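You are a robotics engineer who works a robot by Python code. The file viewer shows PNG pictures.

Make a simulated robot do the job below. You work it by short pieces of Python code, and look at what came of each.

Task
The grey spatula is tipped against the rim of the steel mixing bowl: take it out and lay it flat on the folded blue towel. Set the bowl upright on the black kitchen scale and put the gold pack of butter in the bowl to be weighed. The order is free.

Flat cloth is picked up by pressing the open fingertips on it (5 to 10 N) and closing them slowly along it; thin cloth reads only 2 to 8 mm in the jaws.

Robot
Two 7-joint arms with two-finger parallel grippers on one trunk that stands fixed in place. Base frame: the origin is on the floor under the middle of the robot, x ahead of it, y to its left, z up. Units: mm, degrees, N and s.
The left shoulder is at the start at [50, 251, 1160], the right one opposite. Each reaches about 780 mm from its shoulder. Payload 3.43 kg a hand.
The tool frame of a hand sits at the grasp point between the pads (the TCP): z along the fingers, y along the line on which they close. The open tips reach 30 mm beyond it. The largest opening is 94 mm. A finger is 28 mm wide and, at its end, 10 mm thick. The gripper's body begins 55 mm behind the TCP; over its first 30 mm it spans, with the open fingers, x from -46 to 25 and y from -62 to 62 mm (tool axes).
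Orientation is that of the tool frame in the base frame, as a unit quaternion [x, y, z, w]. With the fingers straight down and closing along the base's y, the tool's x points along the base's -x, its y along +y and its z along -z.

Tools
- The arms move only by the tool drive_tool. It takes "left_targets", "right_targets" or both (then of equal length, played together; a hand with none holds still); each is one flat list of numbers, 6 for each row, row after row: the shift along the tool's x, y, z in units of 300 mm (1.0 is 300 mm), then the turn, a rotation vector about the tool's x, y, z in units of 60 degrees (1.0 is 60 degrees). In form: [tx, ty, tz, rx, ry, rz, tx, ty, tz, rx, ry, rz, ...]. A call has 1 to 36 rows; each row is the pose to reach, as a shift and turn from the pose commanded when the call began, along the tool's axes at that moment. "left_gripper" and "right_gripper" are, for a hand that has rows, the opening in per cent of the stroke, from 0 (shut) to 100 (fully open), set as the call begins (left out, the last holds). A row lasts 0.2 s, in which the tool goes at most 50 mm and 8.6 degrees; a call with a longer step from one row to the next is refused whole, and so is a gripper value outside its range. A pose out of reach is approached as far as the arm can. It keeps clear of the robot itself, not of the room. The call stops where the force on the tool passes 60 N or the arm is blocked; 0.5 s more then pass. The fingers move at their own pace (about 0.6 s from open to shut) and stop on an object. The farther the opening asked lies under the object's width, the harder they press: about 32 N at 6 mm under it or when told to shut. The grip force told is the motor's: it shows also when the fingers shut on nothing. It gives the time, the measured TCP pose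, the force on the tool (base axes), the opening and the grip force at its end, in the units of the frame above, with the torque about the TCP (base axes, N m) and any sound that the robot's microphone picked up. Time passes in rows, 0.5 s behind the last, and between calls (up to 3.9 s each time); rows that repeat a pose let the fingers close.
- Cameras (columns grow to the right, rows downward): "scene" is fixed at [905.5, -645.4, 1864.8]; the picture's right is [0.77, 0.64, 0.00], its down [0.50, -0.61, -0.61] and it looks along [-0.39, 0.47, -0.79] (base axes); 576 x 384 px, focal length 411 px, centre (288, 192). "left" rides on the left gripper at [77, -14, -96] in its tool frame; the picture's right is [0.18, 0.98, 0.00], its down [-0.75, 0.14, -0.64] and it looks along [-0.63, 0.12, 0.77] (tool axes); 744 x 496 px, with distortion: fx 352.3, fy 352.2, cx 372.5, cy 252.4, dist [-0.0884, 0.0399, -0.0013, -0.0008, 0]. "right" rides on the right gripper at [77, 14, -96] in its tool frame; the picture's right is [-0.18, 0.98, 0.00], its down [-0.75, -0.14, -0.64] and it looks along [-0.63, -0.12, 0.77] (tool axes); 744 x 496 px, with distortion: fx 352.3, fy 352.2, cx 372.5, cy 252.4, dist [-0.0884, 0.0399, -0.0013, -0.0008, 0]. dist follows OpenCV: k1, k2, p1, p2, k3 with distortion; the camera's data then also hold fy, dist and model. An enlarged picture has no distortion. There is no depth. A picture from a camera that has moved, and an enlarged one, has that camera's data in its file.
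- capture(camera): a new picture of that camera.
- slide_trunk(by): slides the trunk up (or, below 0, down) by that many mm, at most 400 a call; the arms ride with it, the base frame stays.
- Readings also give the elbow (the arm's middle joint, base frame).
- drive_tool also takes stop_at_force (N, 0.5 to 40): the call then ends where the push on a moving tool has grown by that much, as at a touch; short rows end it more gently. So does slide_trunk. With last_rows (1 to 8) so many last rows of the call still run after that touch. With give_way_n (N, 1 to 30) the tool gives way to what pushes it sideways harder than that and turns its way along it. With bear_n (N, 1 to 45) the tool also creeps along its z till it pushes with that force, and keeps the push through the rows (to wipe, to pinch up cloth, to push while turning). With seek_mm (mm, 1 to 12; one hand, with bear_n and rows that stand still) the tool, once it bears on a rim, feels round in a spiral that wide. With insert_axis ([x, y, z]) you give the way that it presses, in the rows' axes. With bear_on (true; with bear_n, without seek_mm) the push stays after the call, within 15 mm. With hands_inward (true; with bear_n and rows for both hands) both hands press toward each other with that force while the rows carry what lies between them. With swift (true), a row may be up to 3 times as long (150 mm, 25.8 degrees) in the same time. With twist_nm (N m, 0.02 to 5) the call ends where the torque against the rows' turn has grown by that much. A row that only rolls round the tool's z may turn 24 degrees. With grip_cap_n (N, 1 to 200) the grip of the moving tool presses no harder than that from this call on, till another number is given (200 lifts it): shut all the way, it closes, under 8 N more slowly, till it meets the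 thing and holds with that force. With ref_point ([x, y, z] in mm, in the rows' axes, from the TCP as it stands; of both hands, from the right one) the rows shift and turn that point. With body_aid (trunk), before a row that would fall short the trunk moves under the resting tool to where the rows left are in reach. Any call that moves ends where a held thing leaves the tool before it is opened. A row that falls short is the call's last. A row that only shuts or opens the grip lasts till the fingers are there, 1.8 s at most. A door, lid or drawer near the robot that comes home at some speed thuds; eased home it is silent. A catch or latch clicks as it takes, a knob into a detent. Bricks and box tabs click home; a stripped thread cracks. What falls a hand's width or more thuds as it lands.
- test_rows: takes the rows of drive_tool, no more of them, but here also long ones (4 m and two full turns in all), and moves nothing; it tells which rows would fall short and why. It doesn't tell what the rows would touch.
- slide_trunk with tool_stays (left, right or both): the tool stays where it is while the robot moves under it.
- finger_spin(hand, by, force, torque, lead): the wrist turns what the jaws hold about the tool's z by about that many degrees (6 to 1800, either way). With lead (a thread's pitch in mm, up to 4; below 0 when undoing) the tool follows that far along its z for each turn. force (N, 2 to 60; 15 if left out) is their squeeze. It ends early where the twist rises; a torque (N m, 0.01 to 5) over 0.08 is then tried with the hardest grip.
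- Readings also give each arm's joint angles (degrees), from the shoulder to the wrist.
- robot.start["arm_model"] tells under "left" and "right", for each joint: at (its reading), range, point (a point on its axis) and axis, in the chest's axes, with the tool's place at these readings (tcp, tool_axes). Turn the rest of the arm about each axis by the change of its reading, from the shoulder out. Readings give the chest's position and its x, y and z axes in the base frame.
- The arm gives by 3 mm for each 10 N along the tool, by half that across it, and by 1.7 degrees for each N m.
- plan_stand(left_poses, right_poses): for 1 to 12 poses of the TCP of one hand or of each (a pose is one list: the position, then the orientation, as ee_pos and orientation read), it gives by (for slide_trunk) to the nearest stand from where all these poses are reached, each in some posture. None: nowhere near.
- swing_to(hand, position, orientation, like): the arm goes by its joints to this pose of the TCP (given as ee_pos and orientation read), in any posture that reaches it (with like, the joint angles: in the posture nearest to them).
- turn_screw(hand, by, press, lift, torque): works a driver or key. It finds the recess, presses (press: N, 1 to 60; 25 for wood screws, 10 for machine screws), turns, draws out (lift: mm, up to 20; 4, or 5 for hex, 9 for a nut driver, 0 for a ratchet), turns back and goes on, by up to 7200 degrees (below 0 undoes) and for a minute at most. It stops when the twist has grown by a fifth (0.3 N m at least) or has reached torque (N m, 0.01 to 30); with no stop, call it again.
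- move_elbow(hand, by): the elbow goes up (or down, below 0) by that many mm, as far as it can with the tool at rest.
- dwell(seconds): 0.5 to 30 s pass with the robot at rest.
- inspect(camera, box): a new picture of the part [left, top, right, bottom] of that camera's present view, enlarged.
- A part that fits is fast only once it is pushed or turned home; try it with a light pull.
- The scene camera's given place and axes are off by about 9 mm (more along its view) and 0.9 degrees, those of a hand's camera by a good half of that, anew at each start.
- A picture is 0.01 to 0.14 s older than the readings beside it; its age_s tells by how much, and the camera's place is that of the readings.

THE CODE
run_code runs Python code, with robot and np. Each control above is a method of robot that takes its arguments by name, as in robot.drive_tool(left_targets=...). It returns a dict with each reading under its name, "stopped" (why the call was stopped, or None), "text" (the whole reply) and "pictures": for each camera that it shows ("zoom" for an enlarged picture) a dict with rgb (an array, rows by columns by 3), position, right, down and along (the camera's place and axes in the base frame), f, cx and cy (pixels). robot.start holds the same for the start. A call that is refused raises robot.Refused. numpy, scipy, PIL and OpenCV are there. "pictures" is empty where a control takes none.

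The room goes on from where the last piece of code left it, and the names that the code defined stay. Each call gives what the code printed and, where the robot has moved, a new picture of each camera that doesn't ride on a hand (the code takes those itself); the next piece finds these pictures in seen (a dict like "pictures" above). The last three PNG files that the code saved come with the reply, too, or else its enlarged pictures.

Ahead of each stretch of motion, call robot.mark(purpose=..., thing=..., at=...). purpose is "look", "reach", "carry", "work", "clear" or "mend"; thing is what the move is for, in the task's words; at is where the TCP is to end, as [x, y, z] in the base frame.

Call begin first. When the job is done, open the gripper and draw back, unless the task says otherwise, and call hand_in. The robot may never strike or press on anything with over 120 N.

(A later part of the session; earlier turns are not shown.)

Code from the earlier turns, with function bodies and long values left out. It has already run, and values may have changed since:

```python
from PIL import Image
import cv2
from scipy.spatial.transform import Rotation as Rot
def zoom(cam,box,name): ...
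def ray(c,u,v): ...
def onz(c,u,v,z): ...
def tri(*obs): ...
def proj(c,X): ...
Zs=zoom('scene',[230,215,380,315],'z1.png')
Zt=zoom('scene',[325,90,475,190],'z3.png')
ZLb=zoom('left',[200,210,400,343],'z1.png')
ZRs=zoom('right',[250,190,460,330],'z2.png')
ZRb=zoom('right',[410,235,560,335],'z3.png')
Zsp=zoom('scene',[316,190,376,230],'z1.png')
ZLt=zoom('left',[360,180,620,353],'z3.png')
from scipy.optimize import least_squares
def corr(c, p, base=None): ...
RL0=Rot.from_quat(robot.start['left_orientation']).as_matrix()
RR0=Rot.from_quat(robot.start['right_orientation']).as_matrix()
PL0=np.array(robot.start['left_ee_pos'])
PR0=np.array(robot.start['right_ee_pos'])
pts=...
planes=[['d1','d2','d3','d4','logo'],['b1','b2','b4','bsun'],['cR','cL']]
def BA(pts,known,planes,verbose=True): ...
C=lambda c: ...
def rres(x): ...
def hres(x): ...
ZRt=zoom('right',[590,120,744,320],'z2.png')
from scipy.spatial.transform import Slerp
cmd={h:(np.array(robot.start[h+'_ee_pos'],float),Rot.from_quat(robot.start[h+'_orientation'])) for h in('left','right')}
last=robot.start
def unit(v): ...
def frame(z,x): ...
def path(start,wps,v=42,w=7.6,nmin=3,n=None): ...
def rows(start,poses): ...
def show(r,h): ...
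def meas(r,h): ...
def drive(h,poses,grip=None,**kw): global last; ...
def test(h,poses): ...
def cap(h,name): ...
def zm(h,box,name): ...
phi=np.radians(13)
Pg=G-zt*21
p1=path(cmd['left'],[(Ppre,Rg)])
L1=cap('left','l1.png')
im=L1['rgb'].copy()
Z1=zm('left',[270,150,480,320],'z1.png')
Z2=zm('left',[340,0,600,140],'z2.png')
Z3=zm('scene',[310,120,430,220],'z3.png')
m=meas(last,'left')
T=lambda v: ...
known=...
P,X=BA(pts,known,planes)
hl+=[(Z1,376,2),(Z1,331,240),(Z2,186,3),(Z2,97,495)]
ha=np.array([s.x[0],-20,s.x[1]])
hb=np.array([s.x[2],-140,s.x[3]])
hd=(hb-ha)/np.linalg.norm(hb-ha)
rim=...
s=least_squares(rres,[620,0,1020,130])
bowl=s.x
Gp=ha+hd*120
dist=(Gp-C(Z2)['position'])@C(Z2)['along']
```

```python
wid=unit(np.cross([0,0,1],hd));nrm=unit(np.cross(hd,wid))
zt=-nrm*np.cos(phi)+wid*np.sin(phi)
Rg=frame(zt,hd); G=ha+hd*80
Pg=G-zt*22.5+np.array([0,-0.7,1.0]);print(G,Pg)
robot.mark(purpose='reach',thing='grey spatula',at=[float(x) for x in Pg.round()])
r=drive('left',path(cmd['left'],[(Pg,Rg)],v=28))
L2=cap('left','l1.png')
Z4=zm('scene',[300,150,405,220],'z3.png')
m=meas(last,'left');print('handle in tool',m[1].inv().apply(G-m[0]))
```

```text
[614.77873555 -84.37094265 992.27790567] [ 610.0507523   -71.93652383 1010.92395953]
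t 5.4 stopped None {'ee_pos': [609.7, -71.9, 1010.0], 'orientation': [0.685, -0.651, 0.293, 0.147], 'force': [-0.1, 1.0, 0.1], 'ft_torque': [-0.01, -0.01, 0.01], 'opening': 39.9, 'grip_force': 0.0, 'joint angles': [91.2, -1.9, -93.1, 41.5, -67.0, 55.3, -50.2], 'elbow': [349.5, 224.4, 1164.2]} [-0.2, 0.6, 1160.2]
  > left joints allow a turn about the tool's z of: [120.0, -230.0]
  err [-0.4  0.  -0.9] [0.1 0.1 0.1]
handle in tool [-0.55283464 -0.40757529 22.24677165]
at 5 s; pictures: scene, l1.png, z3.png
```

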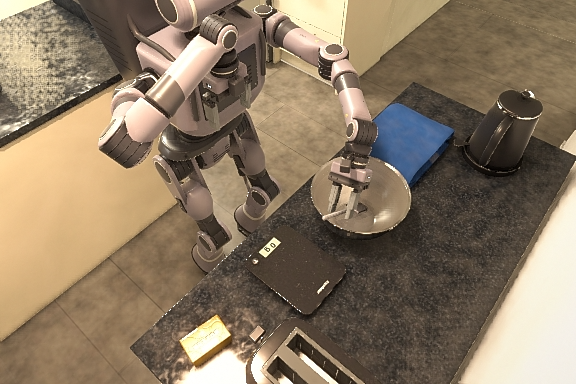

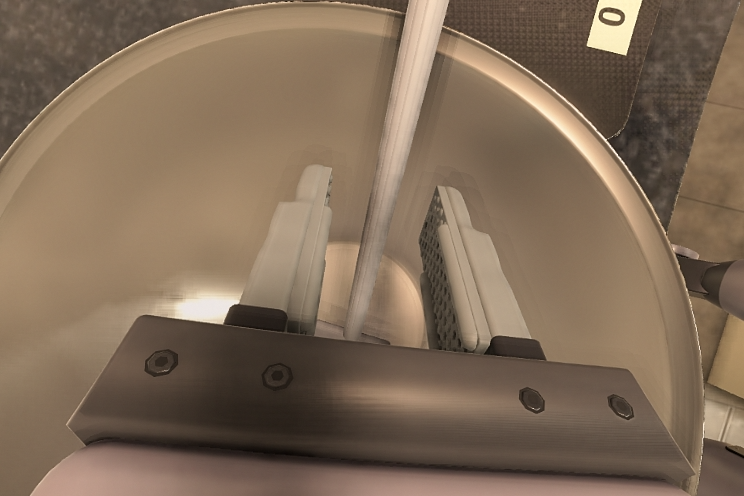

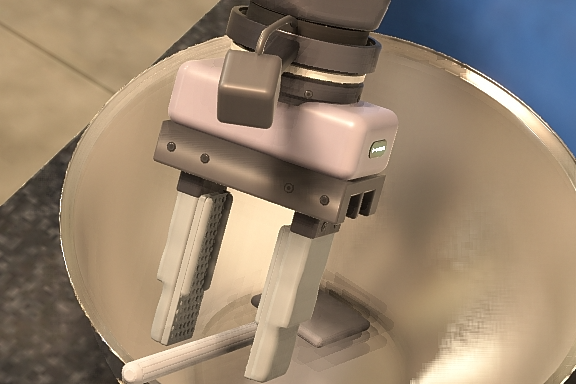

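```python
r=drive('left',[cmd['left']]*2,grip=0,grip_cap_n=25)
L3=cap('left','l1.png')
Z5=zm('scene',[300,160,405,230],'z3.png')
```

```text
t 7.1 stopped None {'ee_pos': [609.6, -71.9, 1010.0], 'orientation': [0.685, -0.651, 0.293, 0.147], 'force': [0.0, -0.8, 1.0], 'mean force': [-0.18, -0.06, -0.01], 'ft_torque': [0.0, -0.01, 0.01], 'opening': 9.1, 'grip_force': 24.7, 'joint angles': [91.2, -1.9, -93.1, 41.5, -67.0, 55.3, -50.2], 'elbow': [346.5, 221.3, 1165.4]} [-0.3, 0.6, 1160.2]
  > left joints allow a turn about the tool's z of: [120.0, -230.0]
  err [-0.5  0.  -0.9] [0.1 0.1 0.1]
at 7 s; pictures: scene, l1.png, z3.png
```

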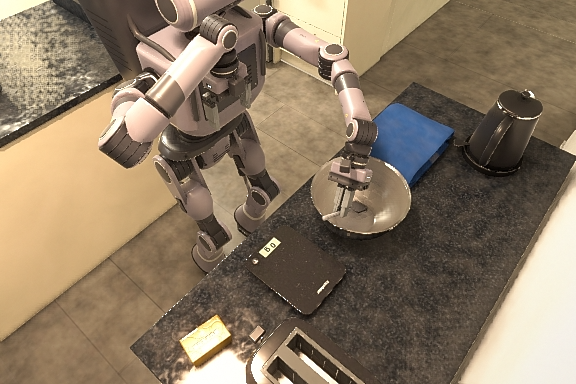

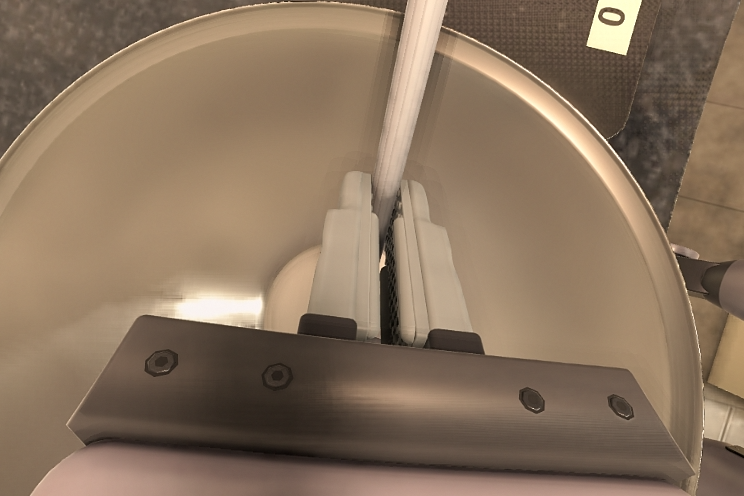

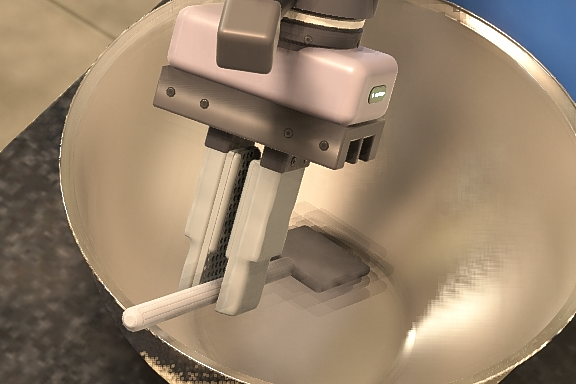

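```python
Rp=frame([np.sin(phi),0,-np.cos(phi)],[0,-1,0])
sl=Slerp([0,1],Rot.concatenate([Rg,Rp]))
Ph=np.array([577,273,1000.])
p2=path(cmd['left'],[(Pg+[-3,2,55],sl(0.3)),(np.array([595,-10,1112.]),sl(0.85)),(np.array([583,130,1112.]),Rp),(np.array([578,250,1065.]),Rp),(Ph,Rp)],v=40,w=6)
print(len(p2))
sp=np.array([[x,y,22] for x in np.linspace(-150,91,25) for y in(-20,0,20) if (y==0 or x<-80)])
def bowl_r(z): return np.interp(z,[899,905,925,950,980,1010,1026],[50,62,88,105,118,126,130])
zz=np.linspace(899,1026,60);prof=np.c_[bowl_r(zz),zz]
for p,r_ in p2:
    W=p+r_.apply(sp);rz=np.c_[np.hypot(W[:,0]-bowl[0],W[:,1]-bowl[1]),W[:,2]]
    print(p.round(),np.linalg.norm(rz[:,None]-prof[None],axis=2).min().round())
test('left',p2)
for z in (925,935,945):
    print('towel',z,[onz(C(Zt),u,v,z).round().tolist() for u,v in [(75,245),(260,55),(290,52),(497,155),(330,355)]])
    print('   L',[onz(C(ZLt),u,v,z).round().tolist() for u,v in [(118,98),(661,193),(42,370),(100,425),(380,452),(280,180)]])
    print('   R',[onz(C(ZRt),u,v,z).round().tolist() for u,v in [(456,101),(600,135),(545,441),(740,409)]])
```

```text
16
[ 610.  -72. 1025.] 11.0
[ 608.  -71. 1049.] 30.0
[ 606.  -69. 1072.] 36.0
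[ 604.  -59. 1088.] 27.0
[ 600.  -42. 1102.] 22.0
[ 595.  -13. 1112.] 48.0
[ 591.   27. 1112.] 57.0
[ 587.   66. 1112.] 64.0
[ 584.  106. 1112.] 65.0
[ 582.  146. 1111.] 64.0
[ 580.  185. 1102.] 55.0
[ 579.  221. 1087.] 45.0
[ 578.  252. 1062.] 55.0
[ 577.  266. 1032.] 68.0
[ 577.  271. 1011.] 79.0
[ 577.  273. 1000.] 83.0
every row is in reach
towel 925 [[471.0, 151.0, 925.0], [462.0, 454.0, 925.0], [481.0, 475.0, 925.0], [686.0, 472.0, 925.0], [688.0, 182.0, 925.0]]
   L [[465.0, 148.0, 925.0], [472.0, 468.0, 925.0], [687.0, 148.0, 925.0], [737.0, 199.0, 925.0], [730.0, 408.0, 925.0], [502.0, 251.0, 925.0]]
   R [[461.0, 139.0, 925.0], [495.0, 217.0, 925.0], [739.0, 274.0, 925.0], [729.0, 388.0, 925.0]]
towel 935 [[476.0, 142.0, 935.0], [467.0, 442.0, 935.0], [486.0, 463.0, 935.0], [689.0, 460.0, 935.0], [691.0, 174.0, 935.0]]
   L [[459.0, 146.0, 935.0], [465.0, 458.0, 935.0], [675.0, 146.0, 935.0], [725.0, 196.0, 935.0], [718.0, 400.0, 935.0], [495.0, 246.0, 935.0]]
   R [[455.0, 132.0, 935.0], [488.0, 207.0, 935.0], [726.0, 263.0, 935.0], [716.0, 374.0, 935.0]]
towel 945 [[480.0, 134.0, 945.0], [472.0, 431.0, 945.0], [490.0, 451.0, 945.0], [691.0, 448.0, 945.0], [693.0, 165.0, 945.0]]
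   L [[452.0, 144.0, 945.0], [459.0, 449.0, 945.0], [664.0, 144.0, 945.0], [712.0, 193.0, 945.0], [705.0, 392.0, 945.0], [488.0, 242.0, 945.0]]
   R [[449.0, 125.0, 945.0], [481.0, 198.0, 945.0], [712.0, 253.0, 945.0], [703.0, 361.0, 945.0]]
at 7 s; pictures: scene
```

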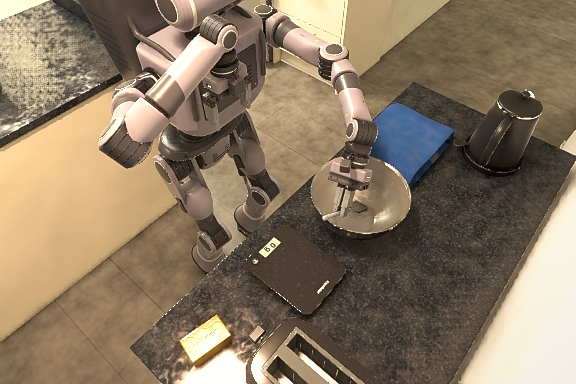

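```python
Ph=np.array([580,272,985.])
p2=path(cmd['left'],[(Pg+[-3,2,55],sl(0.3)),(np.array([595,-12,1114.]),sl(0.87)),(np.array([585,130,1112.]),Rp),(np.array([581,250,1060.]),Rp),(Ph,Rp)],v=38,w=6)
robot.mark(purpose='carry',thing='grey spatula',at=[580.,272.,955.])
r=drive('left',p2)
L4=cap('left','l1.png')
Z6=zm('scene',[335,85,470,185],'z3.png')
```

```text
t 11.0 stopped None {'ee_pos': [575.3, 273.8, 989.7], 'orientation': [0.703, -0.702, 0.082, -0.081], 'force': [-2.4, 0.8, 11.3], 'ft_torque': [0.01, 0.21, 0.03], 'opening': 9.1, 'grip_force': 24.7, 'joint angles': [105.5, 38.1, -112.7, 76.6, -82.9, 69.8, -53.2], 'elbow': [286.4, 423.4, 1215.1]} [-1.1, -1.0, 1159.4]
  > left joints allow a turn about the tool's z of: [120.0, -230.0]
  err [-4.7  1.8  4.7] [-0.1 -0.2  0.1]
at 11 s; pictures: scene, l1.png, z3.png
```

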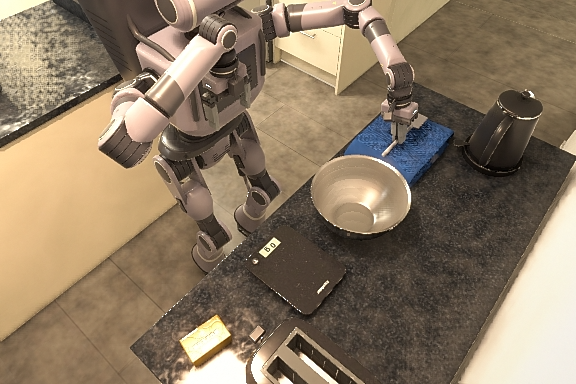

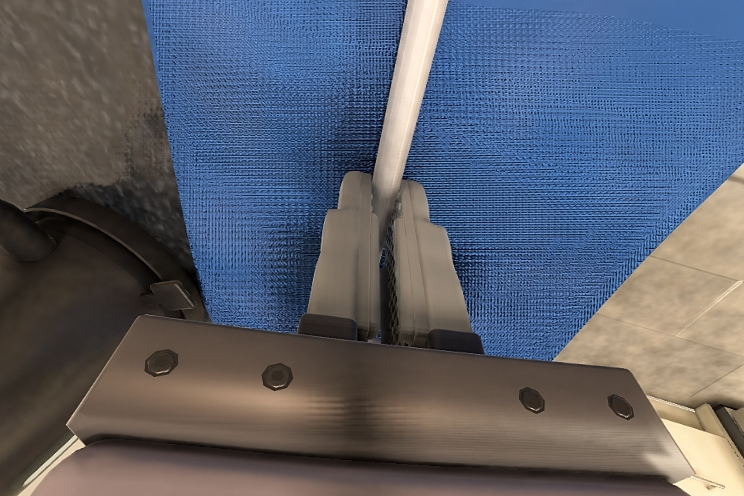

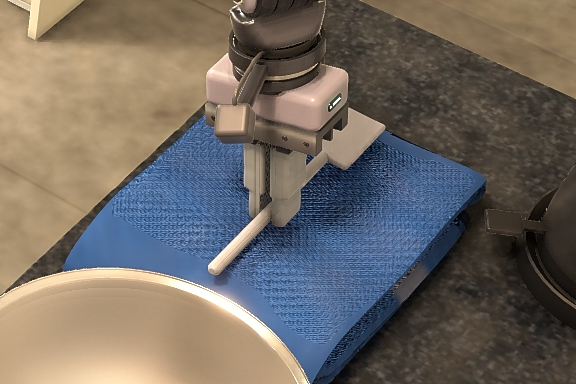

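```python
Z7=zm('scene',[325,90,475,190],None)
Image.fromarray(np.vstack([Zt['rgb'],Z7['rgb']])).save('z1.png')
Z8=zm('scene',[375,115,435,165],'z2.png')
R1=cap('right',None)
ZRt2=zm('right',[590,120,744,320],None)
Image.fromarray(np.vstack([ZRt['rgb'],ZRt2['rgb']])).save('z3.png')
```

```text
at 11 s; pictures: z1.png, z2.png, z3.png
```

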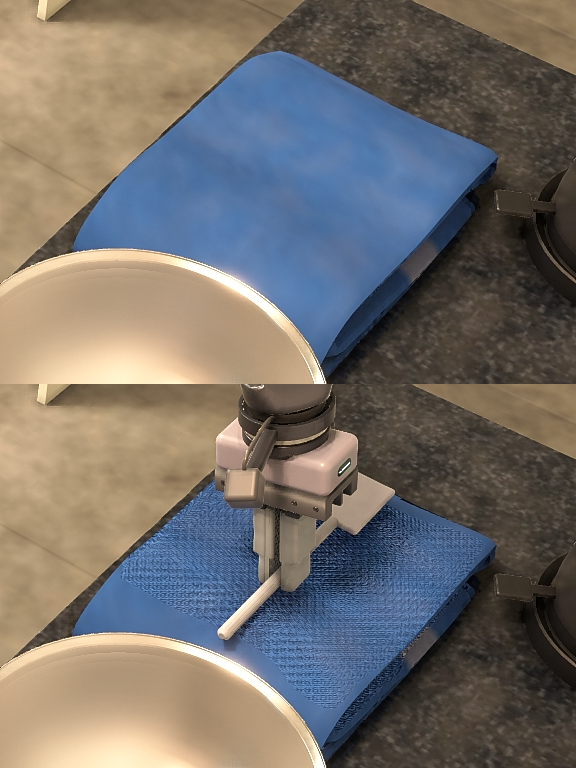

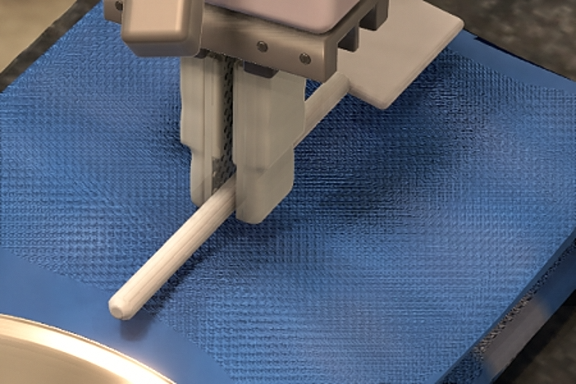

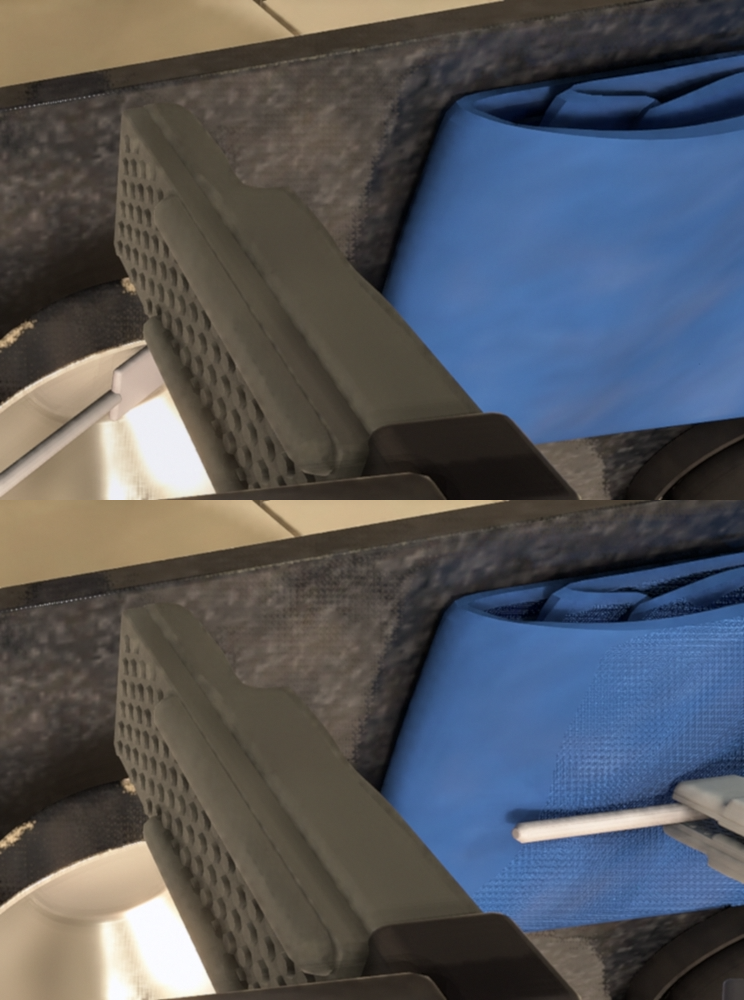

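```python
m=meas(last,'left')
print('end',tri((C(Z8),120,308),(C(ZRt2),519,333)),'pred',m[0]+m[1].apply([90,0,22]))
for v in ([-80,-22,22],[-149,-22,22],[-80,0,22],[90,0,22]): print(v,(m[0]+m[1].apply(v)).round(),proj(C(Z8),m[0]+m[1].apply(v)).round())
ZR2=zm('right',[660,190,744,290],'z1.png')
ZL2=zm('left',[290,120,490,260],'z2.png')
Z9=zm('scene',[390,95,460,165],'z3.png')
print(R1['rgb'].shape)
```

```text
end (array([582.9, 181.2, 970.2]), [0.8, 0.8]) pred [580.44859772 183.77286409 968.42544382]
[-80, -22, 22] [602. 354. 973.] [384.  91.]
[-149, -22, 22] [602. 423. 973.] [465.   5.]
[-80, 0, 22] [580. 354. 968.] [335.  78.]
[90, 0, 22] [580. 184. 968.] [116. 306.]
(496, 744, 3)
at 11 s; pictures: z1.png, z2.png, z3.png
```

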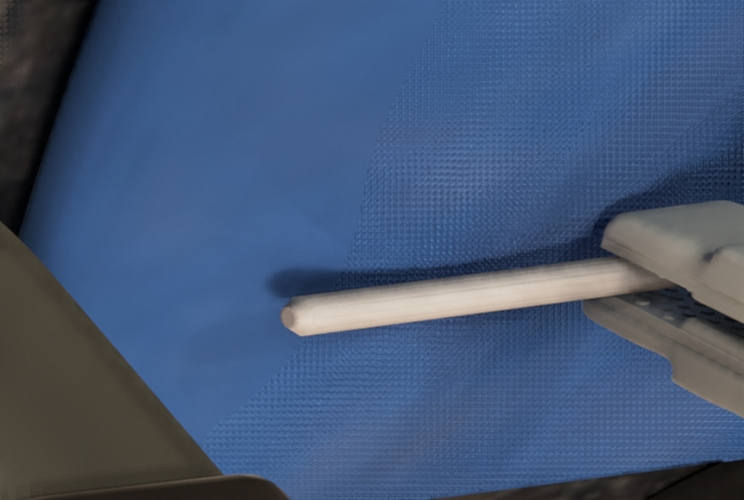

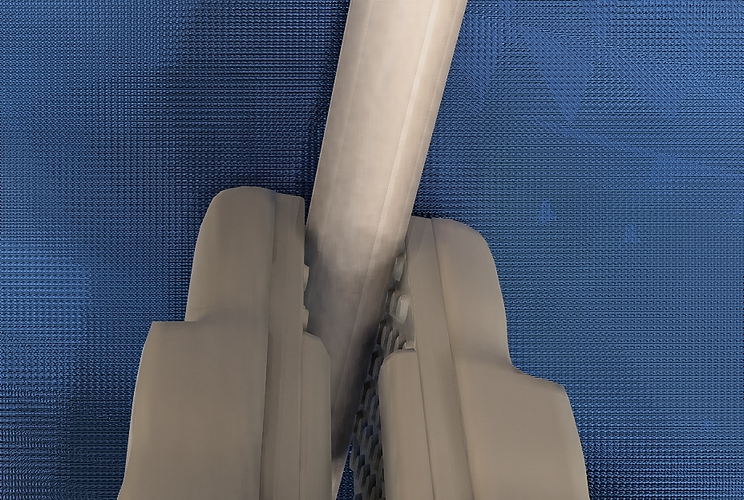

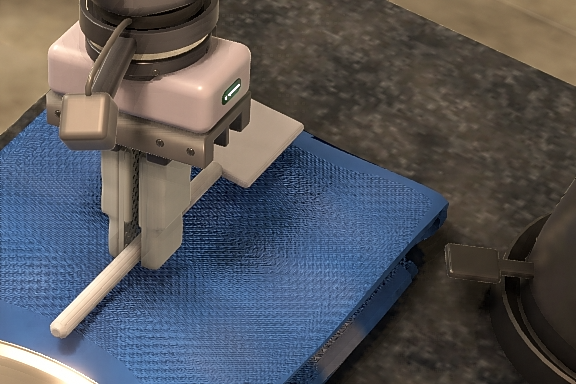

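```python
def curve(cA,A,cB,B):
    B=np.array(B,float);t=np.linspace(0,len(B)-1,300);Bd=np.c_[np.interp(t,range(len(B)),B[:,0]),np.interp(t,range(len(B)),B[:,1])]
    for a in A:
        o=[tri((C(cA),*a),(C(cB),*b)) for b in Bd];i=int(np.argmin([e[1][0] for e in o]));print(a,o[i])
print('near');curve(ZLt,[(150,132),(200,164),(280,182),(330,184),(580,207),(655,197)],Zt,[(75,245),(85,217),(100,195),(130,162),(165,133),(215,85),(255,56),(280,51)])
print('far');curve(L4,[(143,0),(160,100),(180,205),(195,275),(207,315)],Zt,[(497,158),(470,192),(400,265),(350,322),(328,355)])
print('near2');curve(L4,[(744,165),(690,222),(620,293),(555,360)],Zt,[(75,245),(85,217),(100,195),(130,162),(165,133),(215,85),(255,56),(280,51)])
```

```text
near
(150, 132) (array([468.9, 164.4, 946.3]), [0.1, 0.1])
(200, 164) (array([471.7, 189.8, 964.1]), [0.1, 0.1])
(280, 182) (array([472.4, 231.9, 968.5]), [0.1, 0.1])
(330, 184) (array([471.8, 259.4, 964.5]), [0.0, 0.0])
(580, 207) (array([470.9, 404.5, 952.2]), [0.0, 0.0])
(655, 197) (array([472.4, 462.4, 928.7]), [0.1, 0.1])
far
(143, 0) (array([689.7, 218.9, 950. ]), [0.1, 0.1])
(160, 100) (array([690.2, 255.9, 950.5]), [0.1, 0.1])
(180, 205) (array([691.6, 312.9, 949. ]), [0.3, 0.3])
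(195, 275) (array([693.1, 368.7, 946. ]), [0.2, 0.2])
(207, 315) (array([692.9, 413.3, 942.6]), [0.0, 0.0])
near2
(744, 165) (array([461.4, 224.2, 945.2]), [0.0, 0.0])
(690, 222) (array([459. , 250.1, 942. ]), [0.0, 0.0])
(620, 293) (array([462. , 292.9, 942.8]), [0.0, 0.0])
(555, 360) (array([456.3, 363. , 931.6]), [0.2, 0.2])
at 11 s; pictures: none, as the robot has not moved
```

```python
m=meas(last,'left');Gw=m[0]+m[1].apply([0,0,22])
Rd=Rot.from_euler('x',-5,degrees=True)*Rp
Pd=Gw+[2,0,1.5]-Rd.apply([0,0,22]);print(Pd,Pd+Rd.apply([-149,0,22]),Pd+Rd.apply([90,0,22]))
robot.mark(purpose='carry',thing='grey spatula',at=[float(x) for x in Pd.round()])
r=drive('left',path(cmd['left'],[(Pd,Rd)],n=2))
robot.mark(purpose='clear',thing='grey spatula',at=[float(x) for x in Pd.round()])
r=drive('left',[cmd['left']]*2,grip=30)
L5=cap('left','l1.png')
Z9=zm('scene',[360,95,465,165],'z3.png')
```

```text
[577.38792782 275.64096697 991.13893629] [582.33685102 422.20569416 956.79816019] [582.33685102 184.11516131 977.62838271]
t 11.9 stopped None {'ee_pos': [576.9, 274.7, 993.7], 'orientation': [0.704, -0.7, 0.106, -0.057], 'force': [0.6, -0.6, 3.7], 'ft_torque': [0.4, -0.1, -0.09], 'opening': 9.1, 'grip_force': 24.2, 'joint angles': [104.7, 40.2, -110.9, 76.5, -80.6, 68.6, -55.2], 'elbow': [278.9, 431.6, 1211.7]} [-0.7, -0.9, 1159.3]
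  > left joints allow a turn about the tool's z of: [110.0, -230.0]
  err [-0.5 -0.9  2.6] [ 1.  -0.2 -0.1]
t 13.0 stopped None {'ee_pos': [576.0, 274.6, 994.6], 'orientation': [0.704, -0.7, 0.108, -0.058], 'force': [0.2, -0.4, 5.8], 'mean force': [0.77, -0.24, 5.0], 'ft_torque': [0.04, 0.09, 0.02], 'opening': 28.4, 'grip_force': 0.1, 'joint angles': [104.9, 40.2, -110.8, 76.5, -80.6, 68.8, -55.2], 'elbow': [283.5, 428.6, 1212.2]} [-0.7, -1.0, 1159.3]
  > left joints allow a turn about the tool's z of: [110.0, -230.0]
  err [-1.4 -1.   3.5] [ 0.9 -0.5 -0.1]
at 13 s; pictures: scene, l1.png, z3.png
```

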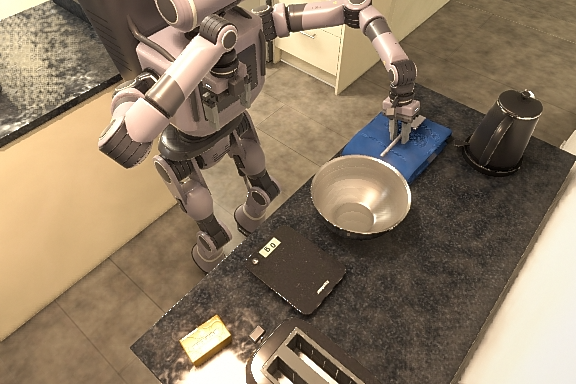

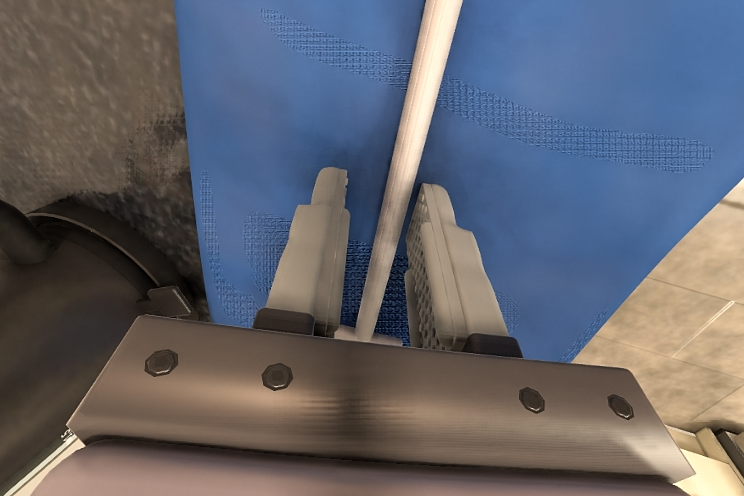

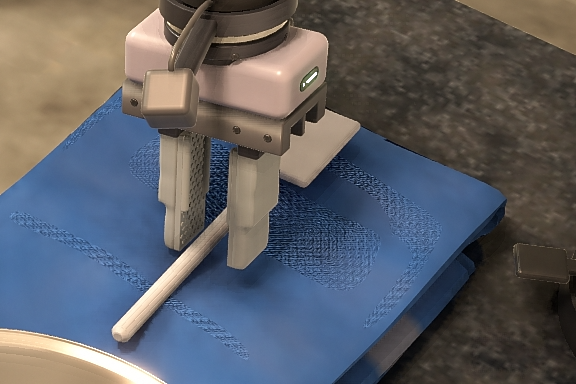

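```python
sil=[(ZLb,u,v) for u,v in [(200,112),(280,103),(360,111),(440,146),(500,197),(550,270),(573,330)]]+[(ZRb,u,v) for u,v in [(103,360),(115,280),(150,195),(200,130),(270,68),(340,22),(400,0)]]+[(Zs,u,v) for u,v in [(365,35),(400,65),(450,88),(510,98),(570,93)]]
zs=np.arange(900,1027,9)
print(zs)
tab=np.array([[np.hypot(*(onz(C(c),u,v,z)[:2]-bowl[:2])) for z in zs] for c,u,v in sil]);print(tab.round().astype(int));print(tab.min(0).round())
print('flat',[np.hypot(*(onz(C(Z1),u,v,902)[:2]-bowl[:2])).round() for u,v in [(300,83),(420,120),(490,230),(470,370),(400,440)]])
Zb2=zm('scene',[300,145,420,245],'z1.png')
ZRb2=zm('right',[410,235,560,335],'z2.png')
Zr=zm('scene',[305,150,365,200],'z3.png')
```

```text
[ 900  909  918  927  936  945  954  963  972  981  990  999 1008 1017
 1026]
[[ 80  83  87  91  95 100 106 111 117 124 130 137 143 150 157]
 [ 67  73  79  86  92  99 106 113 120 127 134 142 149 156 163]
 [ 63  71  78  86  93 100 108 115 122 130 137 145 152 159 167]
 [ 66  72  79  85  92  99 106 113 120 127 134 141 149 156 163]
 [ 79  81  85  89  93  98 103 109 115 121 128 134 141 148 155]
 [107 105 104 103 103 104 106 109 112 116 120 125 130 136 142]
 [137 132 128 124 121 118 117 116 116 116 118 120 123 127 132]
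 [146 139 134 129 125 121 119 117 116 116 118 120 123 127 132]
 [117 113 111 109 108 108 109 111 114 117 121 126 131 137 143]
 [ 92  92  93  96  98 102 106 111 116 122 128 134 141 148 155]
 [ 76  79  83  88  94  99 106 112 119 125 133 140 147 155 162]
 [ 65  71  78  85  92  99 107 114 122 129 137 145 152 160 168]
 [ 63  70  78  86  94 101 109 117 125 132 140 148 156 164 171]
 [ 62  70  78  85  93 101 109 117 124 132 140 148 156 163 171]
 [ 87  89  92  95  98 102 106 110 114 119 123 128 133 138 143]
 [ 75  80  85  89  94  99 105 110 115 120 126 131 137 142 148]
 [ 69  75  81  87  92  98 104 110 116 121 127 133 139 144 150]
 [ 74  79  84  89  95 100 106 111 116 122 128 133 139 144 150]
 [ 90  93  96  99 103 107 111 115 119 124 129 133 138 143 148]]
[ 62.  70.  78.  85.  92.  98. 103. 109. 112. 116. 118. 120. 123. 127.
 132.]
flat [np.float64(53.0), np.float64(54.0), np.float64(54.0), np.float64(57.0), np.float64(58.0)]
at 13 s; pictures: z1.png, z2.png, z3.png
```

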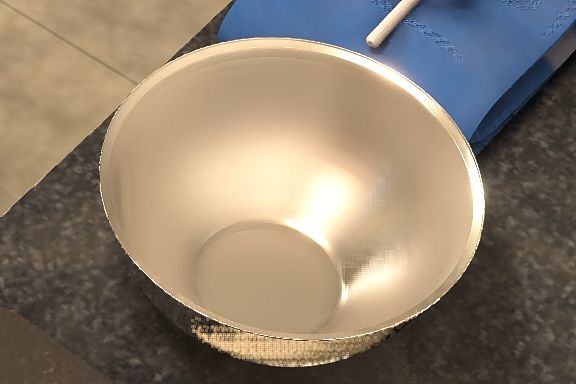

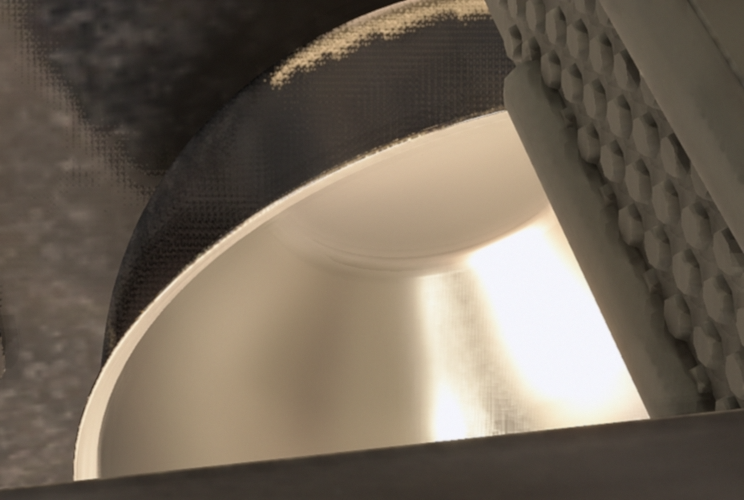

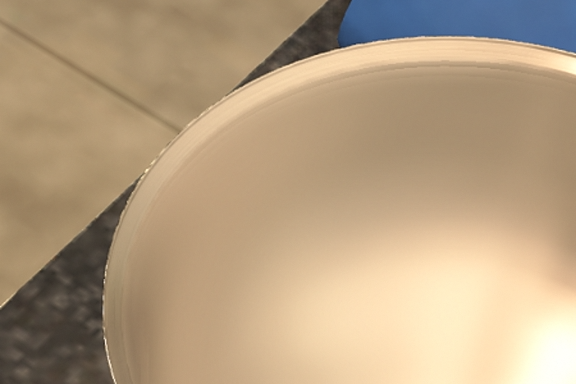

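```python
a=np.radians(17);zb=np.array([np.sin(a),0,-np.cos(a)]);Rb=frame(zb,[0,1,0])
Pb=np.array([bowl[0]-122.0,bowl[1],1011.]);Pbpre=Pb-zb*72
pr=path(cmd['right'],[(Pbpre,Rb)]);n=len(pr);print(n,Pb,Pbpre)
Pl=cmd['left'][0]
pl=path(cmd['left'],[(Pl-Rd.apply([0,0,55]),Rd),(np.array([500,290,1120.]),Rp),(np.array([400,310,1150.]),Rp)],n=n)
print([p.round().tolist() for p,_ in pl])
print(robot.test_rows(left_targets=rows(cmd['left'],pl),right_targets=rows(cmd['right'],pr))['text'])
print('scale',[onz(C(Zs),u,v,919).round().tolist() for u,v in [(210,30),(455,215),(298,395),(45,190)]])
b1,b2,b4=X['b1'],X['b2'],X['b4'];bc=(b2+b4)/2;bl=unit((b2-b1)*[1,1,0]);bw=np.array([bl[1],-bl[0],0]);print(bc,bl,bw,np.linalg.norm(b2-b1),np.linalg.norm(b4-b1))
for ro in (6,8,10):
    zbu=np.array([0,0,-1.])*np.cos(np.radians(ro))+bw*np.sin(np.radians(ro));Rbu=frame(zbu,bl)
    Pbu=np.array([bc[0],bc[1],918.])-zbu*18
    Rv=frame([0,0,-1],[0,1,0])
    test('right',[(Pbpre,Rb),(Pb,Rb),(Pb+[0,0,60],Rb),(np.array([484,-250,1070.]),Rb),(np.array([484,-250,1032.]),Rb),(np.array([465,-250,1110.]),Rb),(Pbu-zbu*90,Rbu),(Pbu,Rbu),(Pbu+[-20,10,170],Rbu),(np.array([600,-250,1110.]),Rv),(np.array([604,-250,962.]),Rv)])
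```

```text
15 [ 504.75054052  -16.52325944 1011.        ] [ 483.69977778  -16.52325944 1079.85394243]
[[577.0, 276.0, 999.0], [574.0, 278.0, 1015.0], [569.0, 279.0, 1034.0], [561.0, 281.0, 1054.0], [551.0, 283.0, 1071.0], [538.0, 285.0, 1088.0], [524.0, 286.0, 1102.0], [508.0, 289.0, 1115.0], [490.0, 292.0, 1125.0], [472.0, 295.0, 1133.0], [453.0, 299.0, 1140.0], [433.0, 303.0, 1146.0], [417.0, 306.0, 1149.0], [406.0, 309.0, 1150.0], [400.0, 310.0, 1150.0]]
every row is in reach
scale [[493.0, -165.0, 919.0], [712.0, -172.0, 919.0], [708.0, -335.0, 919.0], [492.0, -334.0, 919.0]]
[ 566.62390352 -524.89925142  938.91439015] [0.20863156 0.97799431 0.        ] [ 0.97799431 -0.20863156  0.        ] 97.63352855323376 59.57606125627818
every row is in reach
every row is in reach
every row is in reach
at 13 s; pictures: scene
```

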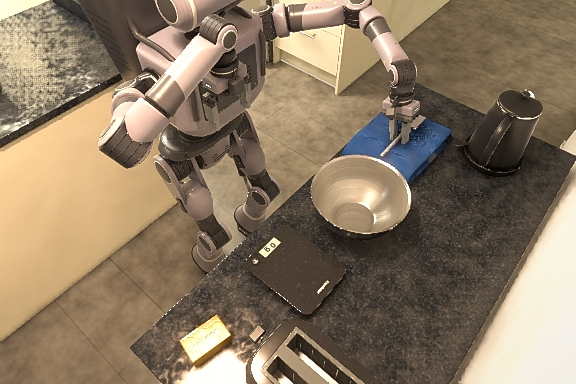

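```python
pl=path(cmd['left'],[(Pl-Rd.apply([0,0,55]),Rd),(np.array([520,285,1105.]),Rd),(np.array([430,300,1130.]),Rd)])
robot.mark(purpose='clear',thing='grey spatula',at=[430.,300.,1130.])
r=drive('left',pl)
robot.mark(purpose='reach',thing='steel mixing bowl',at=[float(x) for x in Pb.round()])
r=drive('right',pr,grip=45)
R2=cap('right','r1.png')
L6=cap('left','l1.png')
Z10=zm('scene',[325,90,475,190],'z3.png')
```

```text
t 15.0 stopped None {'ee_pos': [428.2, 300.1, 1129.5], 'orientation': [0.705, -0.699, 0.111, -0.05], 'force': [0.3, -0.1, -0.1], 'ft_torque': [0.0, 0.02, 0.0], 'opening': 28.4, 'grip_force': 0.0, 'joint angles': [126.5, 62.3, -104.5, 108.4, -74.4, 89.2, -43.9], 'elbow': [179.0, 504.4, 1247.2]} [-0.6, 0.2, 1159.5]
  > left joints allow a turn about the tool's z of: [130.0, -220.0]
  err [-1.8  0.1 -0.5] [ 0.  -0.1 -0.1]
t 18.6 stopped None {'ee_pos': [483.4, -14.8, 1080.1], 'orientation': [0.701, 0.698, 0.105, 0.106], 'force': [0.5, -0.1, -0.4], 'ft_torque': [0.0, 0.01, 0.02], 'opening': 42.0, 'grip_force': 0.0, 'joint angles': [113.3, 10.2, -100.7, 85.9, -83.2, 80.9, -15.3], 'elbow': [325.4, -285.1, 1275.8]} [0.5, 0.4, 1160.7]
  > right joints allow a turn about the tool's z of: [190.0, -150.0]
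  err [-0.3  1.7  0.2] [-0.  -0.2 -0.3]
at 19 s; pictures: scene, r1.png, l1.png, z3.png
```

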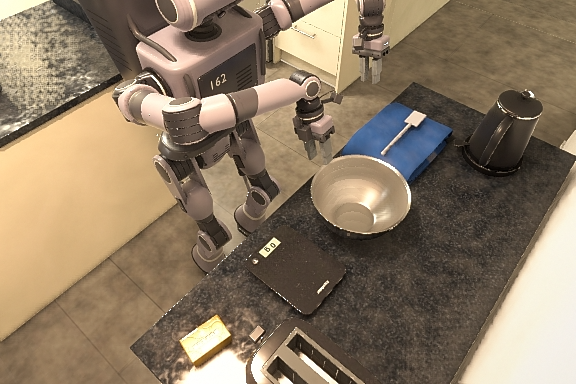

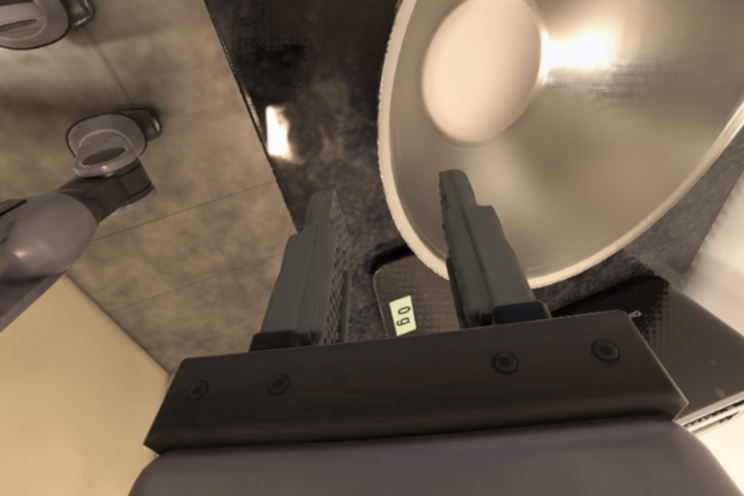

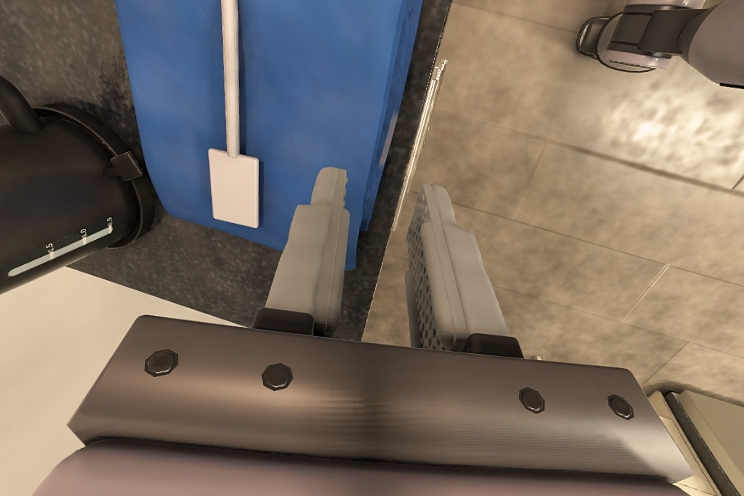

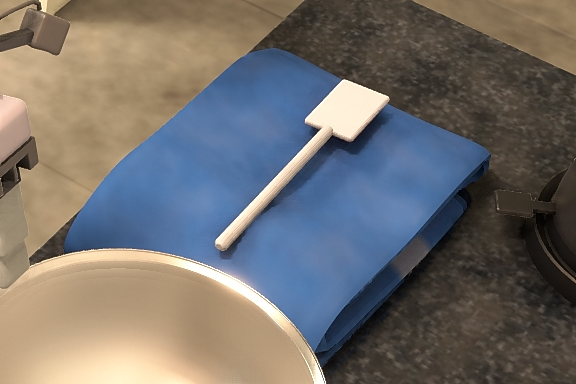

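```python
for a_,b_ in [((306,120),(258,158)),((350,140),(209,150)),((388,97),(214,218)),((343,80),(258,227))]: print(tri((C(Z10),*a_),(C(L6),*b_)))
hl_old=hl
im=R2['rgb'].copy()
for t in np.arange(0,360,6):
    u=proj(C(R2),bowl[:3]+bowl[3]*np.array([np.cos(np.radians(t)),np.sin(np.radians(t)),0]));cv2.circle(im,tuple(int(round(k)) for k in u),1,(0,255,0),-1)
for n_ in('d1','d2','d3','d4'):
    u=proj(C(R2),X[n_]);cv2.circle(im,tuple(int(round(k)) for k in u),1,(255,0,0),-1)
Image.fromarray(im).resize((1488,992)).save('r1.png')
print([ (round(float(np.hypot(*(onz(C(R2),u,v,bowl[2])[:2]-bowl[:2]))),1), onz(C(R2),u,v,bowl[2]).round().tolist()) for u,v in [(397,10),(377,130),(392,215),(440,275),(545,287),(640,234)]])
p,e=ray(C(Z10),221,246);o=[tri((C(Z10),221,246),(C(L6),229-(0)*k,k)) for k in(0,)];print(onz(C(Z10),221,246,965))
```

```text
(array([556.7, 350.3, 972.2]), [1.2, 1.2])
(array([598.3, 351.2, 975.6]), [0.8, 0.8])
(array([596.9, 417. , 976.8]), [0.7, 0.7])
(array([555.2, 417.4, 971.1]), [0.0, 0.0])
[(130.5, [516.0, 53.0, 1026.0]), (129.8, [500.0, 10.0, 1026.0]), (129.3, [499.0, -36.0, 1026.0]), (128.7, [522.0, -92.0, 1026.0]), (130.1, [607.0, -145.0, 1026.0]), (127.7, [690.0, -127.0, 1026.0])]
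[577.20354806 189.68827544 965.        ]
at 19 s; pictures: r1.png
```

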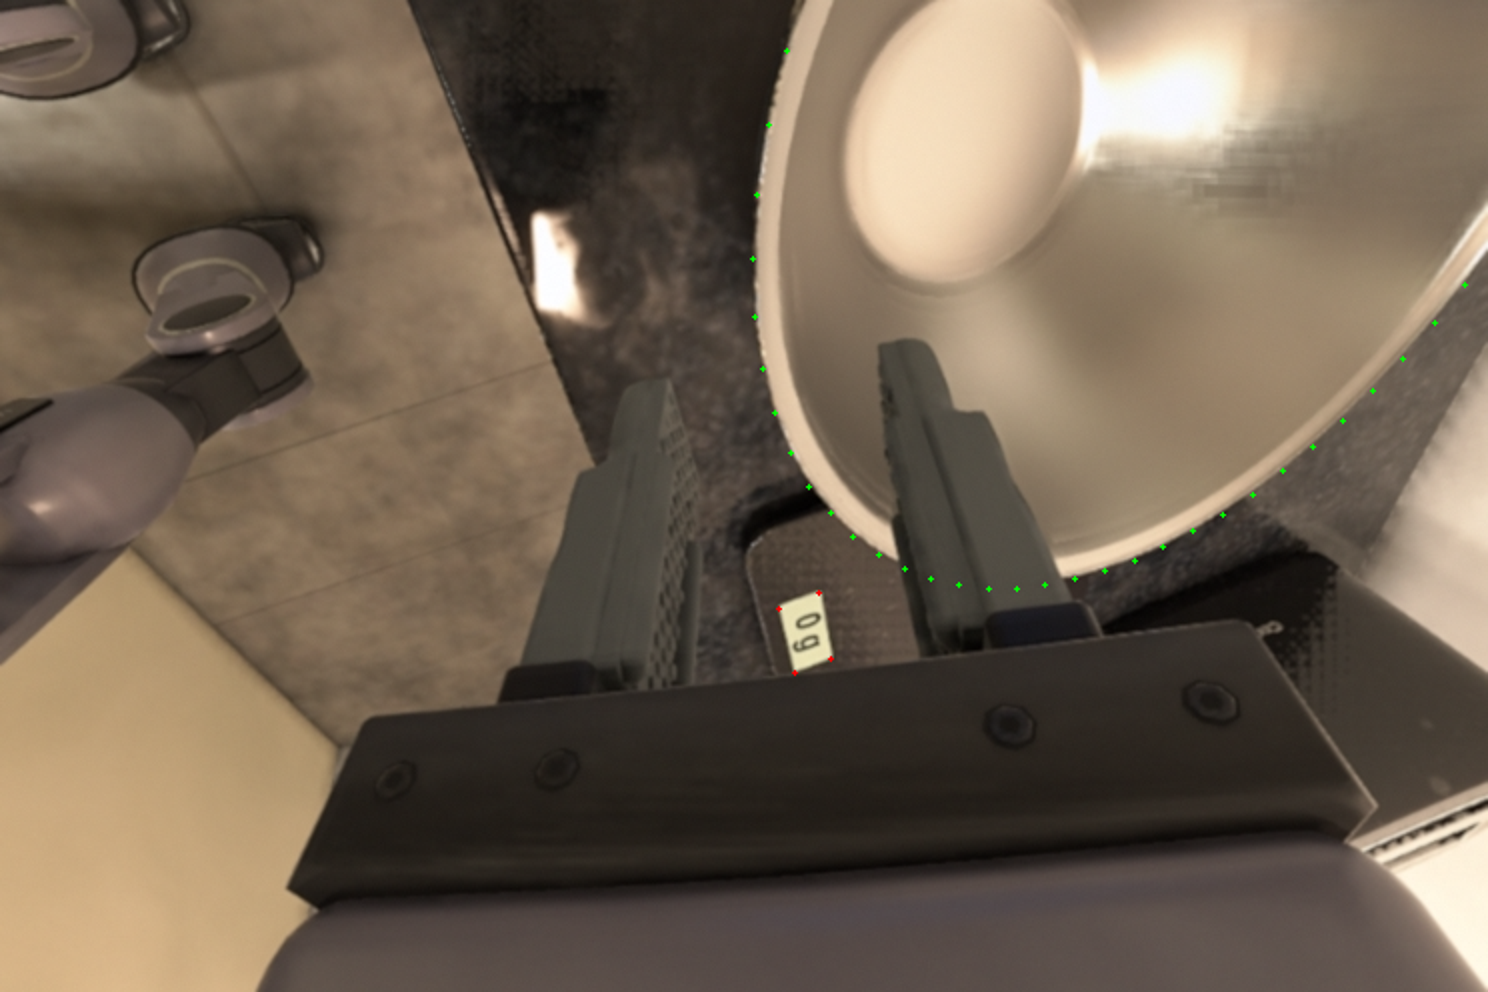

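```python
Pb=np.array([bowl[0]-121.0,bowl[1],1011.])
r=drive('right',path(cmd['right'],[(Pb,Rb)],v=28))
if not r['stopped'] and np.linalg.norm(r['right_force'])<3:
    r=drive('right',[cmd['right']]*3,grip=0)
R3=cap('right','r1.png')
Z11=zm('scene',[290,125,430,245],'z3.png')
```

```text
t 20.0 stopped None {'ee_pos': [506.4, -17.8, 1011.9], 'orientation': [0.701, 0.698, 0.104, 0.105], 'force': [0.1, 0.1, -0.1], 'ft_torque': [0.01, 0.04, 0.02], 'opening': 42.0, 'grip_force': 0.0, 'joint angles': [106.0, 9.1, -105.3, 83.3, -89.4, 74.5, -15.6], 'elbow': [337.8, -277.9, 1235.3]} [0.5, 0.4, 1160.7]
  > right joints allow a turn about the tool's z of: [190.0, -150.0]
  err [ 0.6 -1.3  0.9] [-0.   0.  -0.3]
t 22.2 stopped None {'ee_pos': [505.1, -17.4, 1011.7], 'orientation': [0.701, 0.699, 0.1, 0.1], 'force': [0.4, 0.8, 0.6], 'mean force': [0.05, 0.06, -0.04], 'ft_torque': [0.0, 0.43, 0.0], 'opening': 17.1, 'grip_force': 32.0, 'joint angles': [105.8, 9.1, -104.9, 82.6, -88.5, 75.0, -16.6], 'elbow': [337.8, -277.9, 1235.3]} [0.8, 0.4, 1160.7]
  > right joints allow a turn about the tool's z of: [190.0, -150.0]
  err [-0.7 -0.9  0.7] [ 0.   0.7 -0.2]
at 22 s; pictures: scene, r1.png, z3.png
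```

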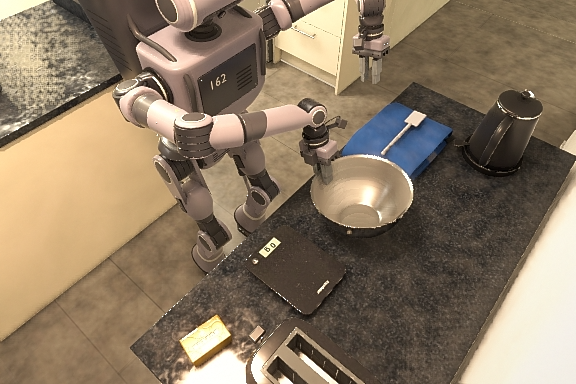

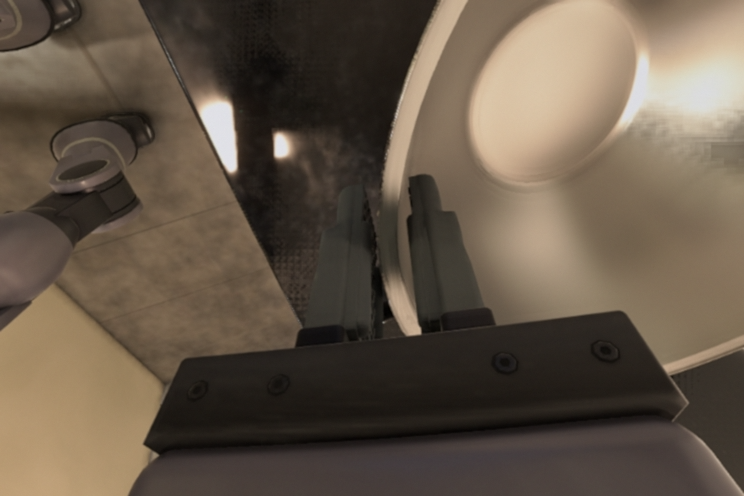

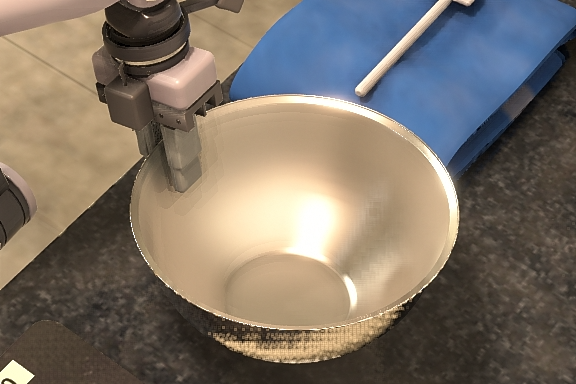

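```python
def rimfit(obs,x0,Rr=130.0):
    def f(x):
        n=Rot.from_rotvec([x[3],x[4],0],degrees=True).apply([0,0,1]);r=[]
        for c,u,v in obs:
            p,d=ray(C(c),u,v);q=p+d*((x[:3]-p)@n)/(d@n);r.append(np.linalg.norm(q-x[:3])-Rr)
        return r
    s=least_squares(f,x0,loss='soft_l1');print(s.x.round(1),np.round(s.fun,1));return s.x
def drawrim(c,x,name,sc=2):
    im=cv2.resize(c['rgb'],None,fx=sc,fy=sc,interpolation=cv2.INTER_CUBIC);Rr=Rot.from_rotvec([x[3],x[4],0],degrees=True)
    for t in np.radians(np.arange(0,360,6)):
        W=x[:3]+Rr.apply([130*np.cos(t),130*np.sin(t),0])
        if (W-c['position'])@c['along']>20:
            u=proj(C(c),W)*sc+(sc-1)/2
            if abs(u).max()<5000: cv2.circle(im,tuple(int(round(k)) for k in u),1,(0,255,0),-1)
    Image.fromarray(im).save(name)
ob=[(Z11,u,v) for u,v in [(130,215),(290,95),(380,114),(440,163),(459,216),(435,275),(380,315),(300,329),(210,312),(150,265)]]+[(R3,u,v) for u,v in [(438,2),(400,98),(381,200),(383,280),(404,334),(672,374),(742,349)]]
bx=rimfit(ob,np.r_[bowl[:3],0,0]);drawrim(Z11,bx,'z1.png');drawrim(R3,bx,'z2.png')
```

```text
[ 6.2830e+02 -1.9900e+01  1.0411e+03 -5.0000e-01 -8.0000e+00] [ 0.2  0.3 -0.6 -2.4 -1.6 -2.3 -1.  -1.9 -0.3 -0.6 -1.2 -1.1 -1.7 -1.1
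 -0.9 -1.   0.1]
at 22 s; pictures: z1.png, z2.png
```

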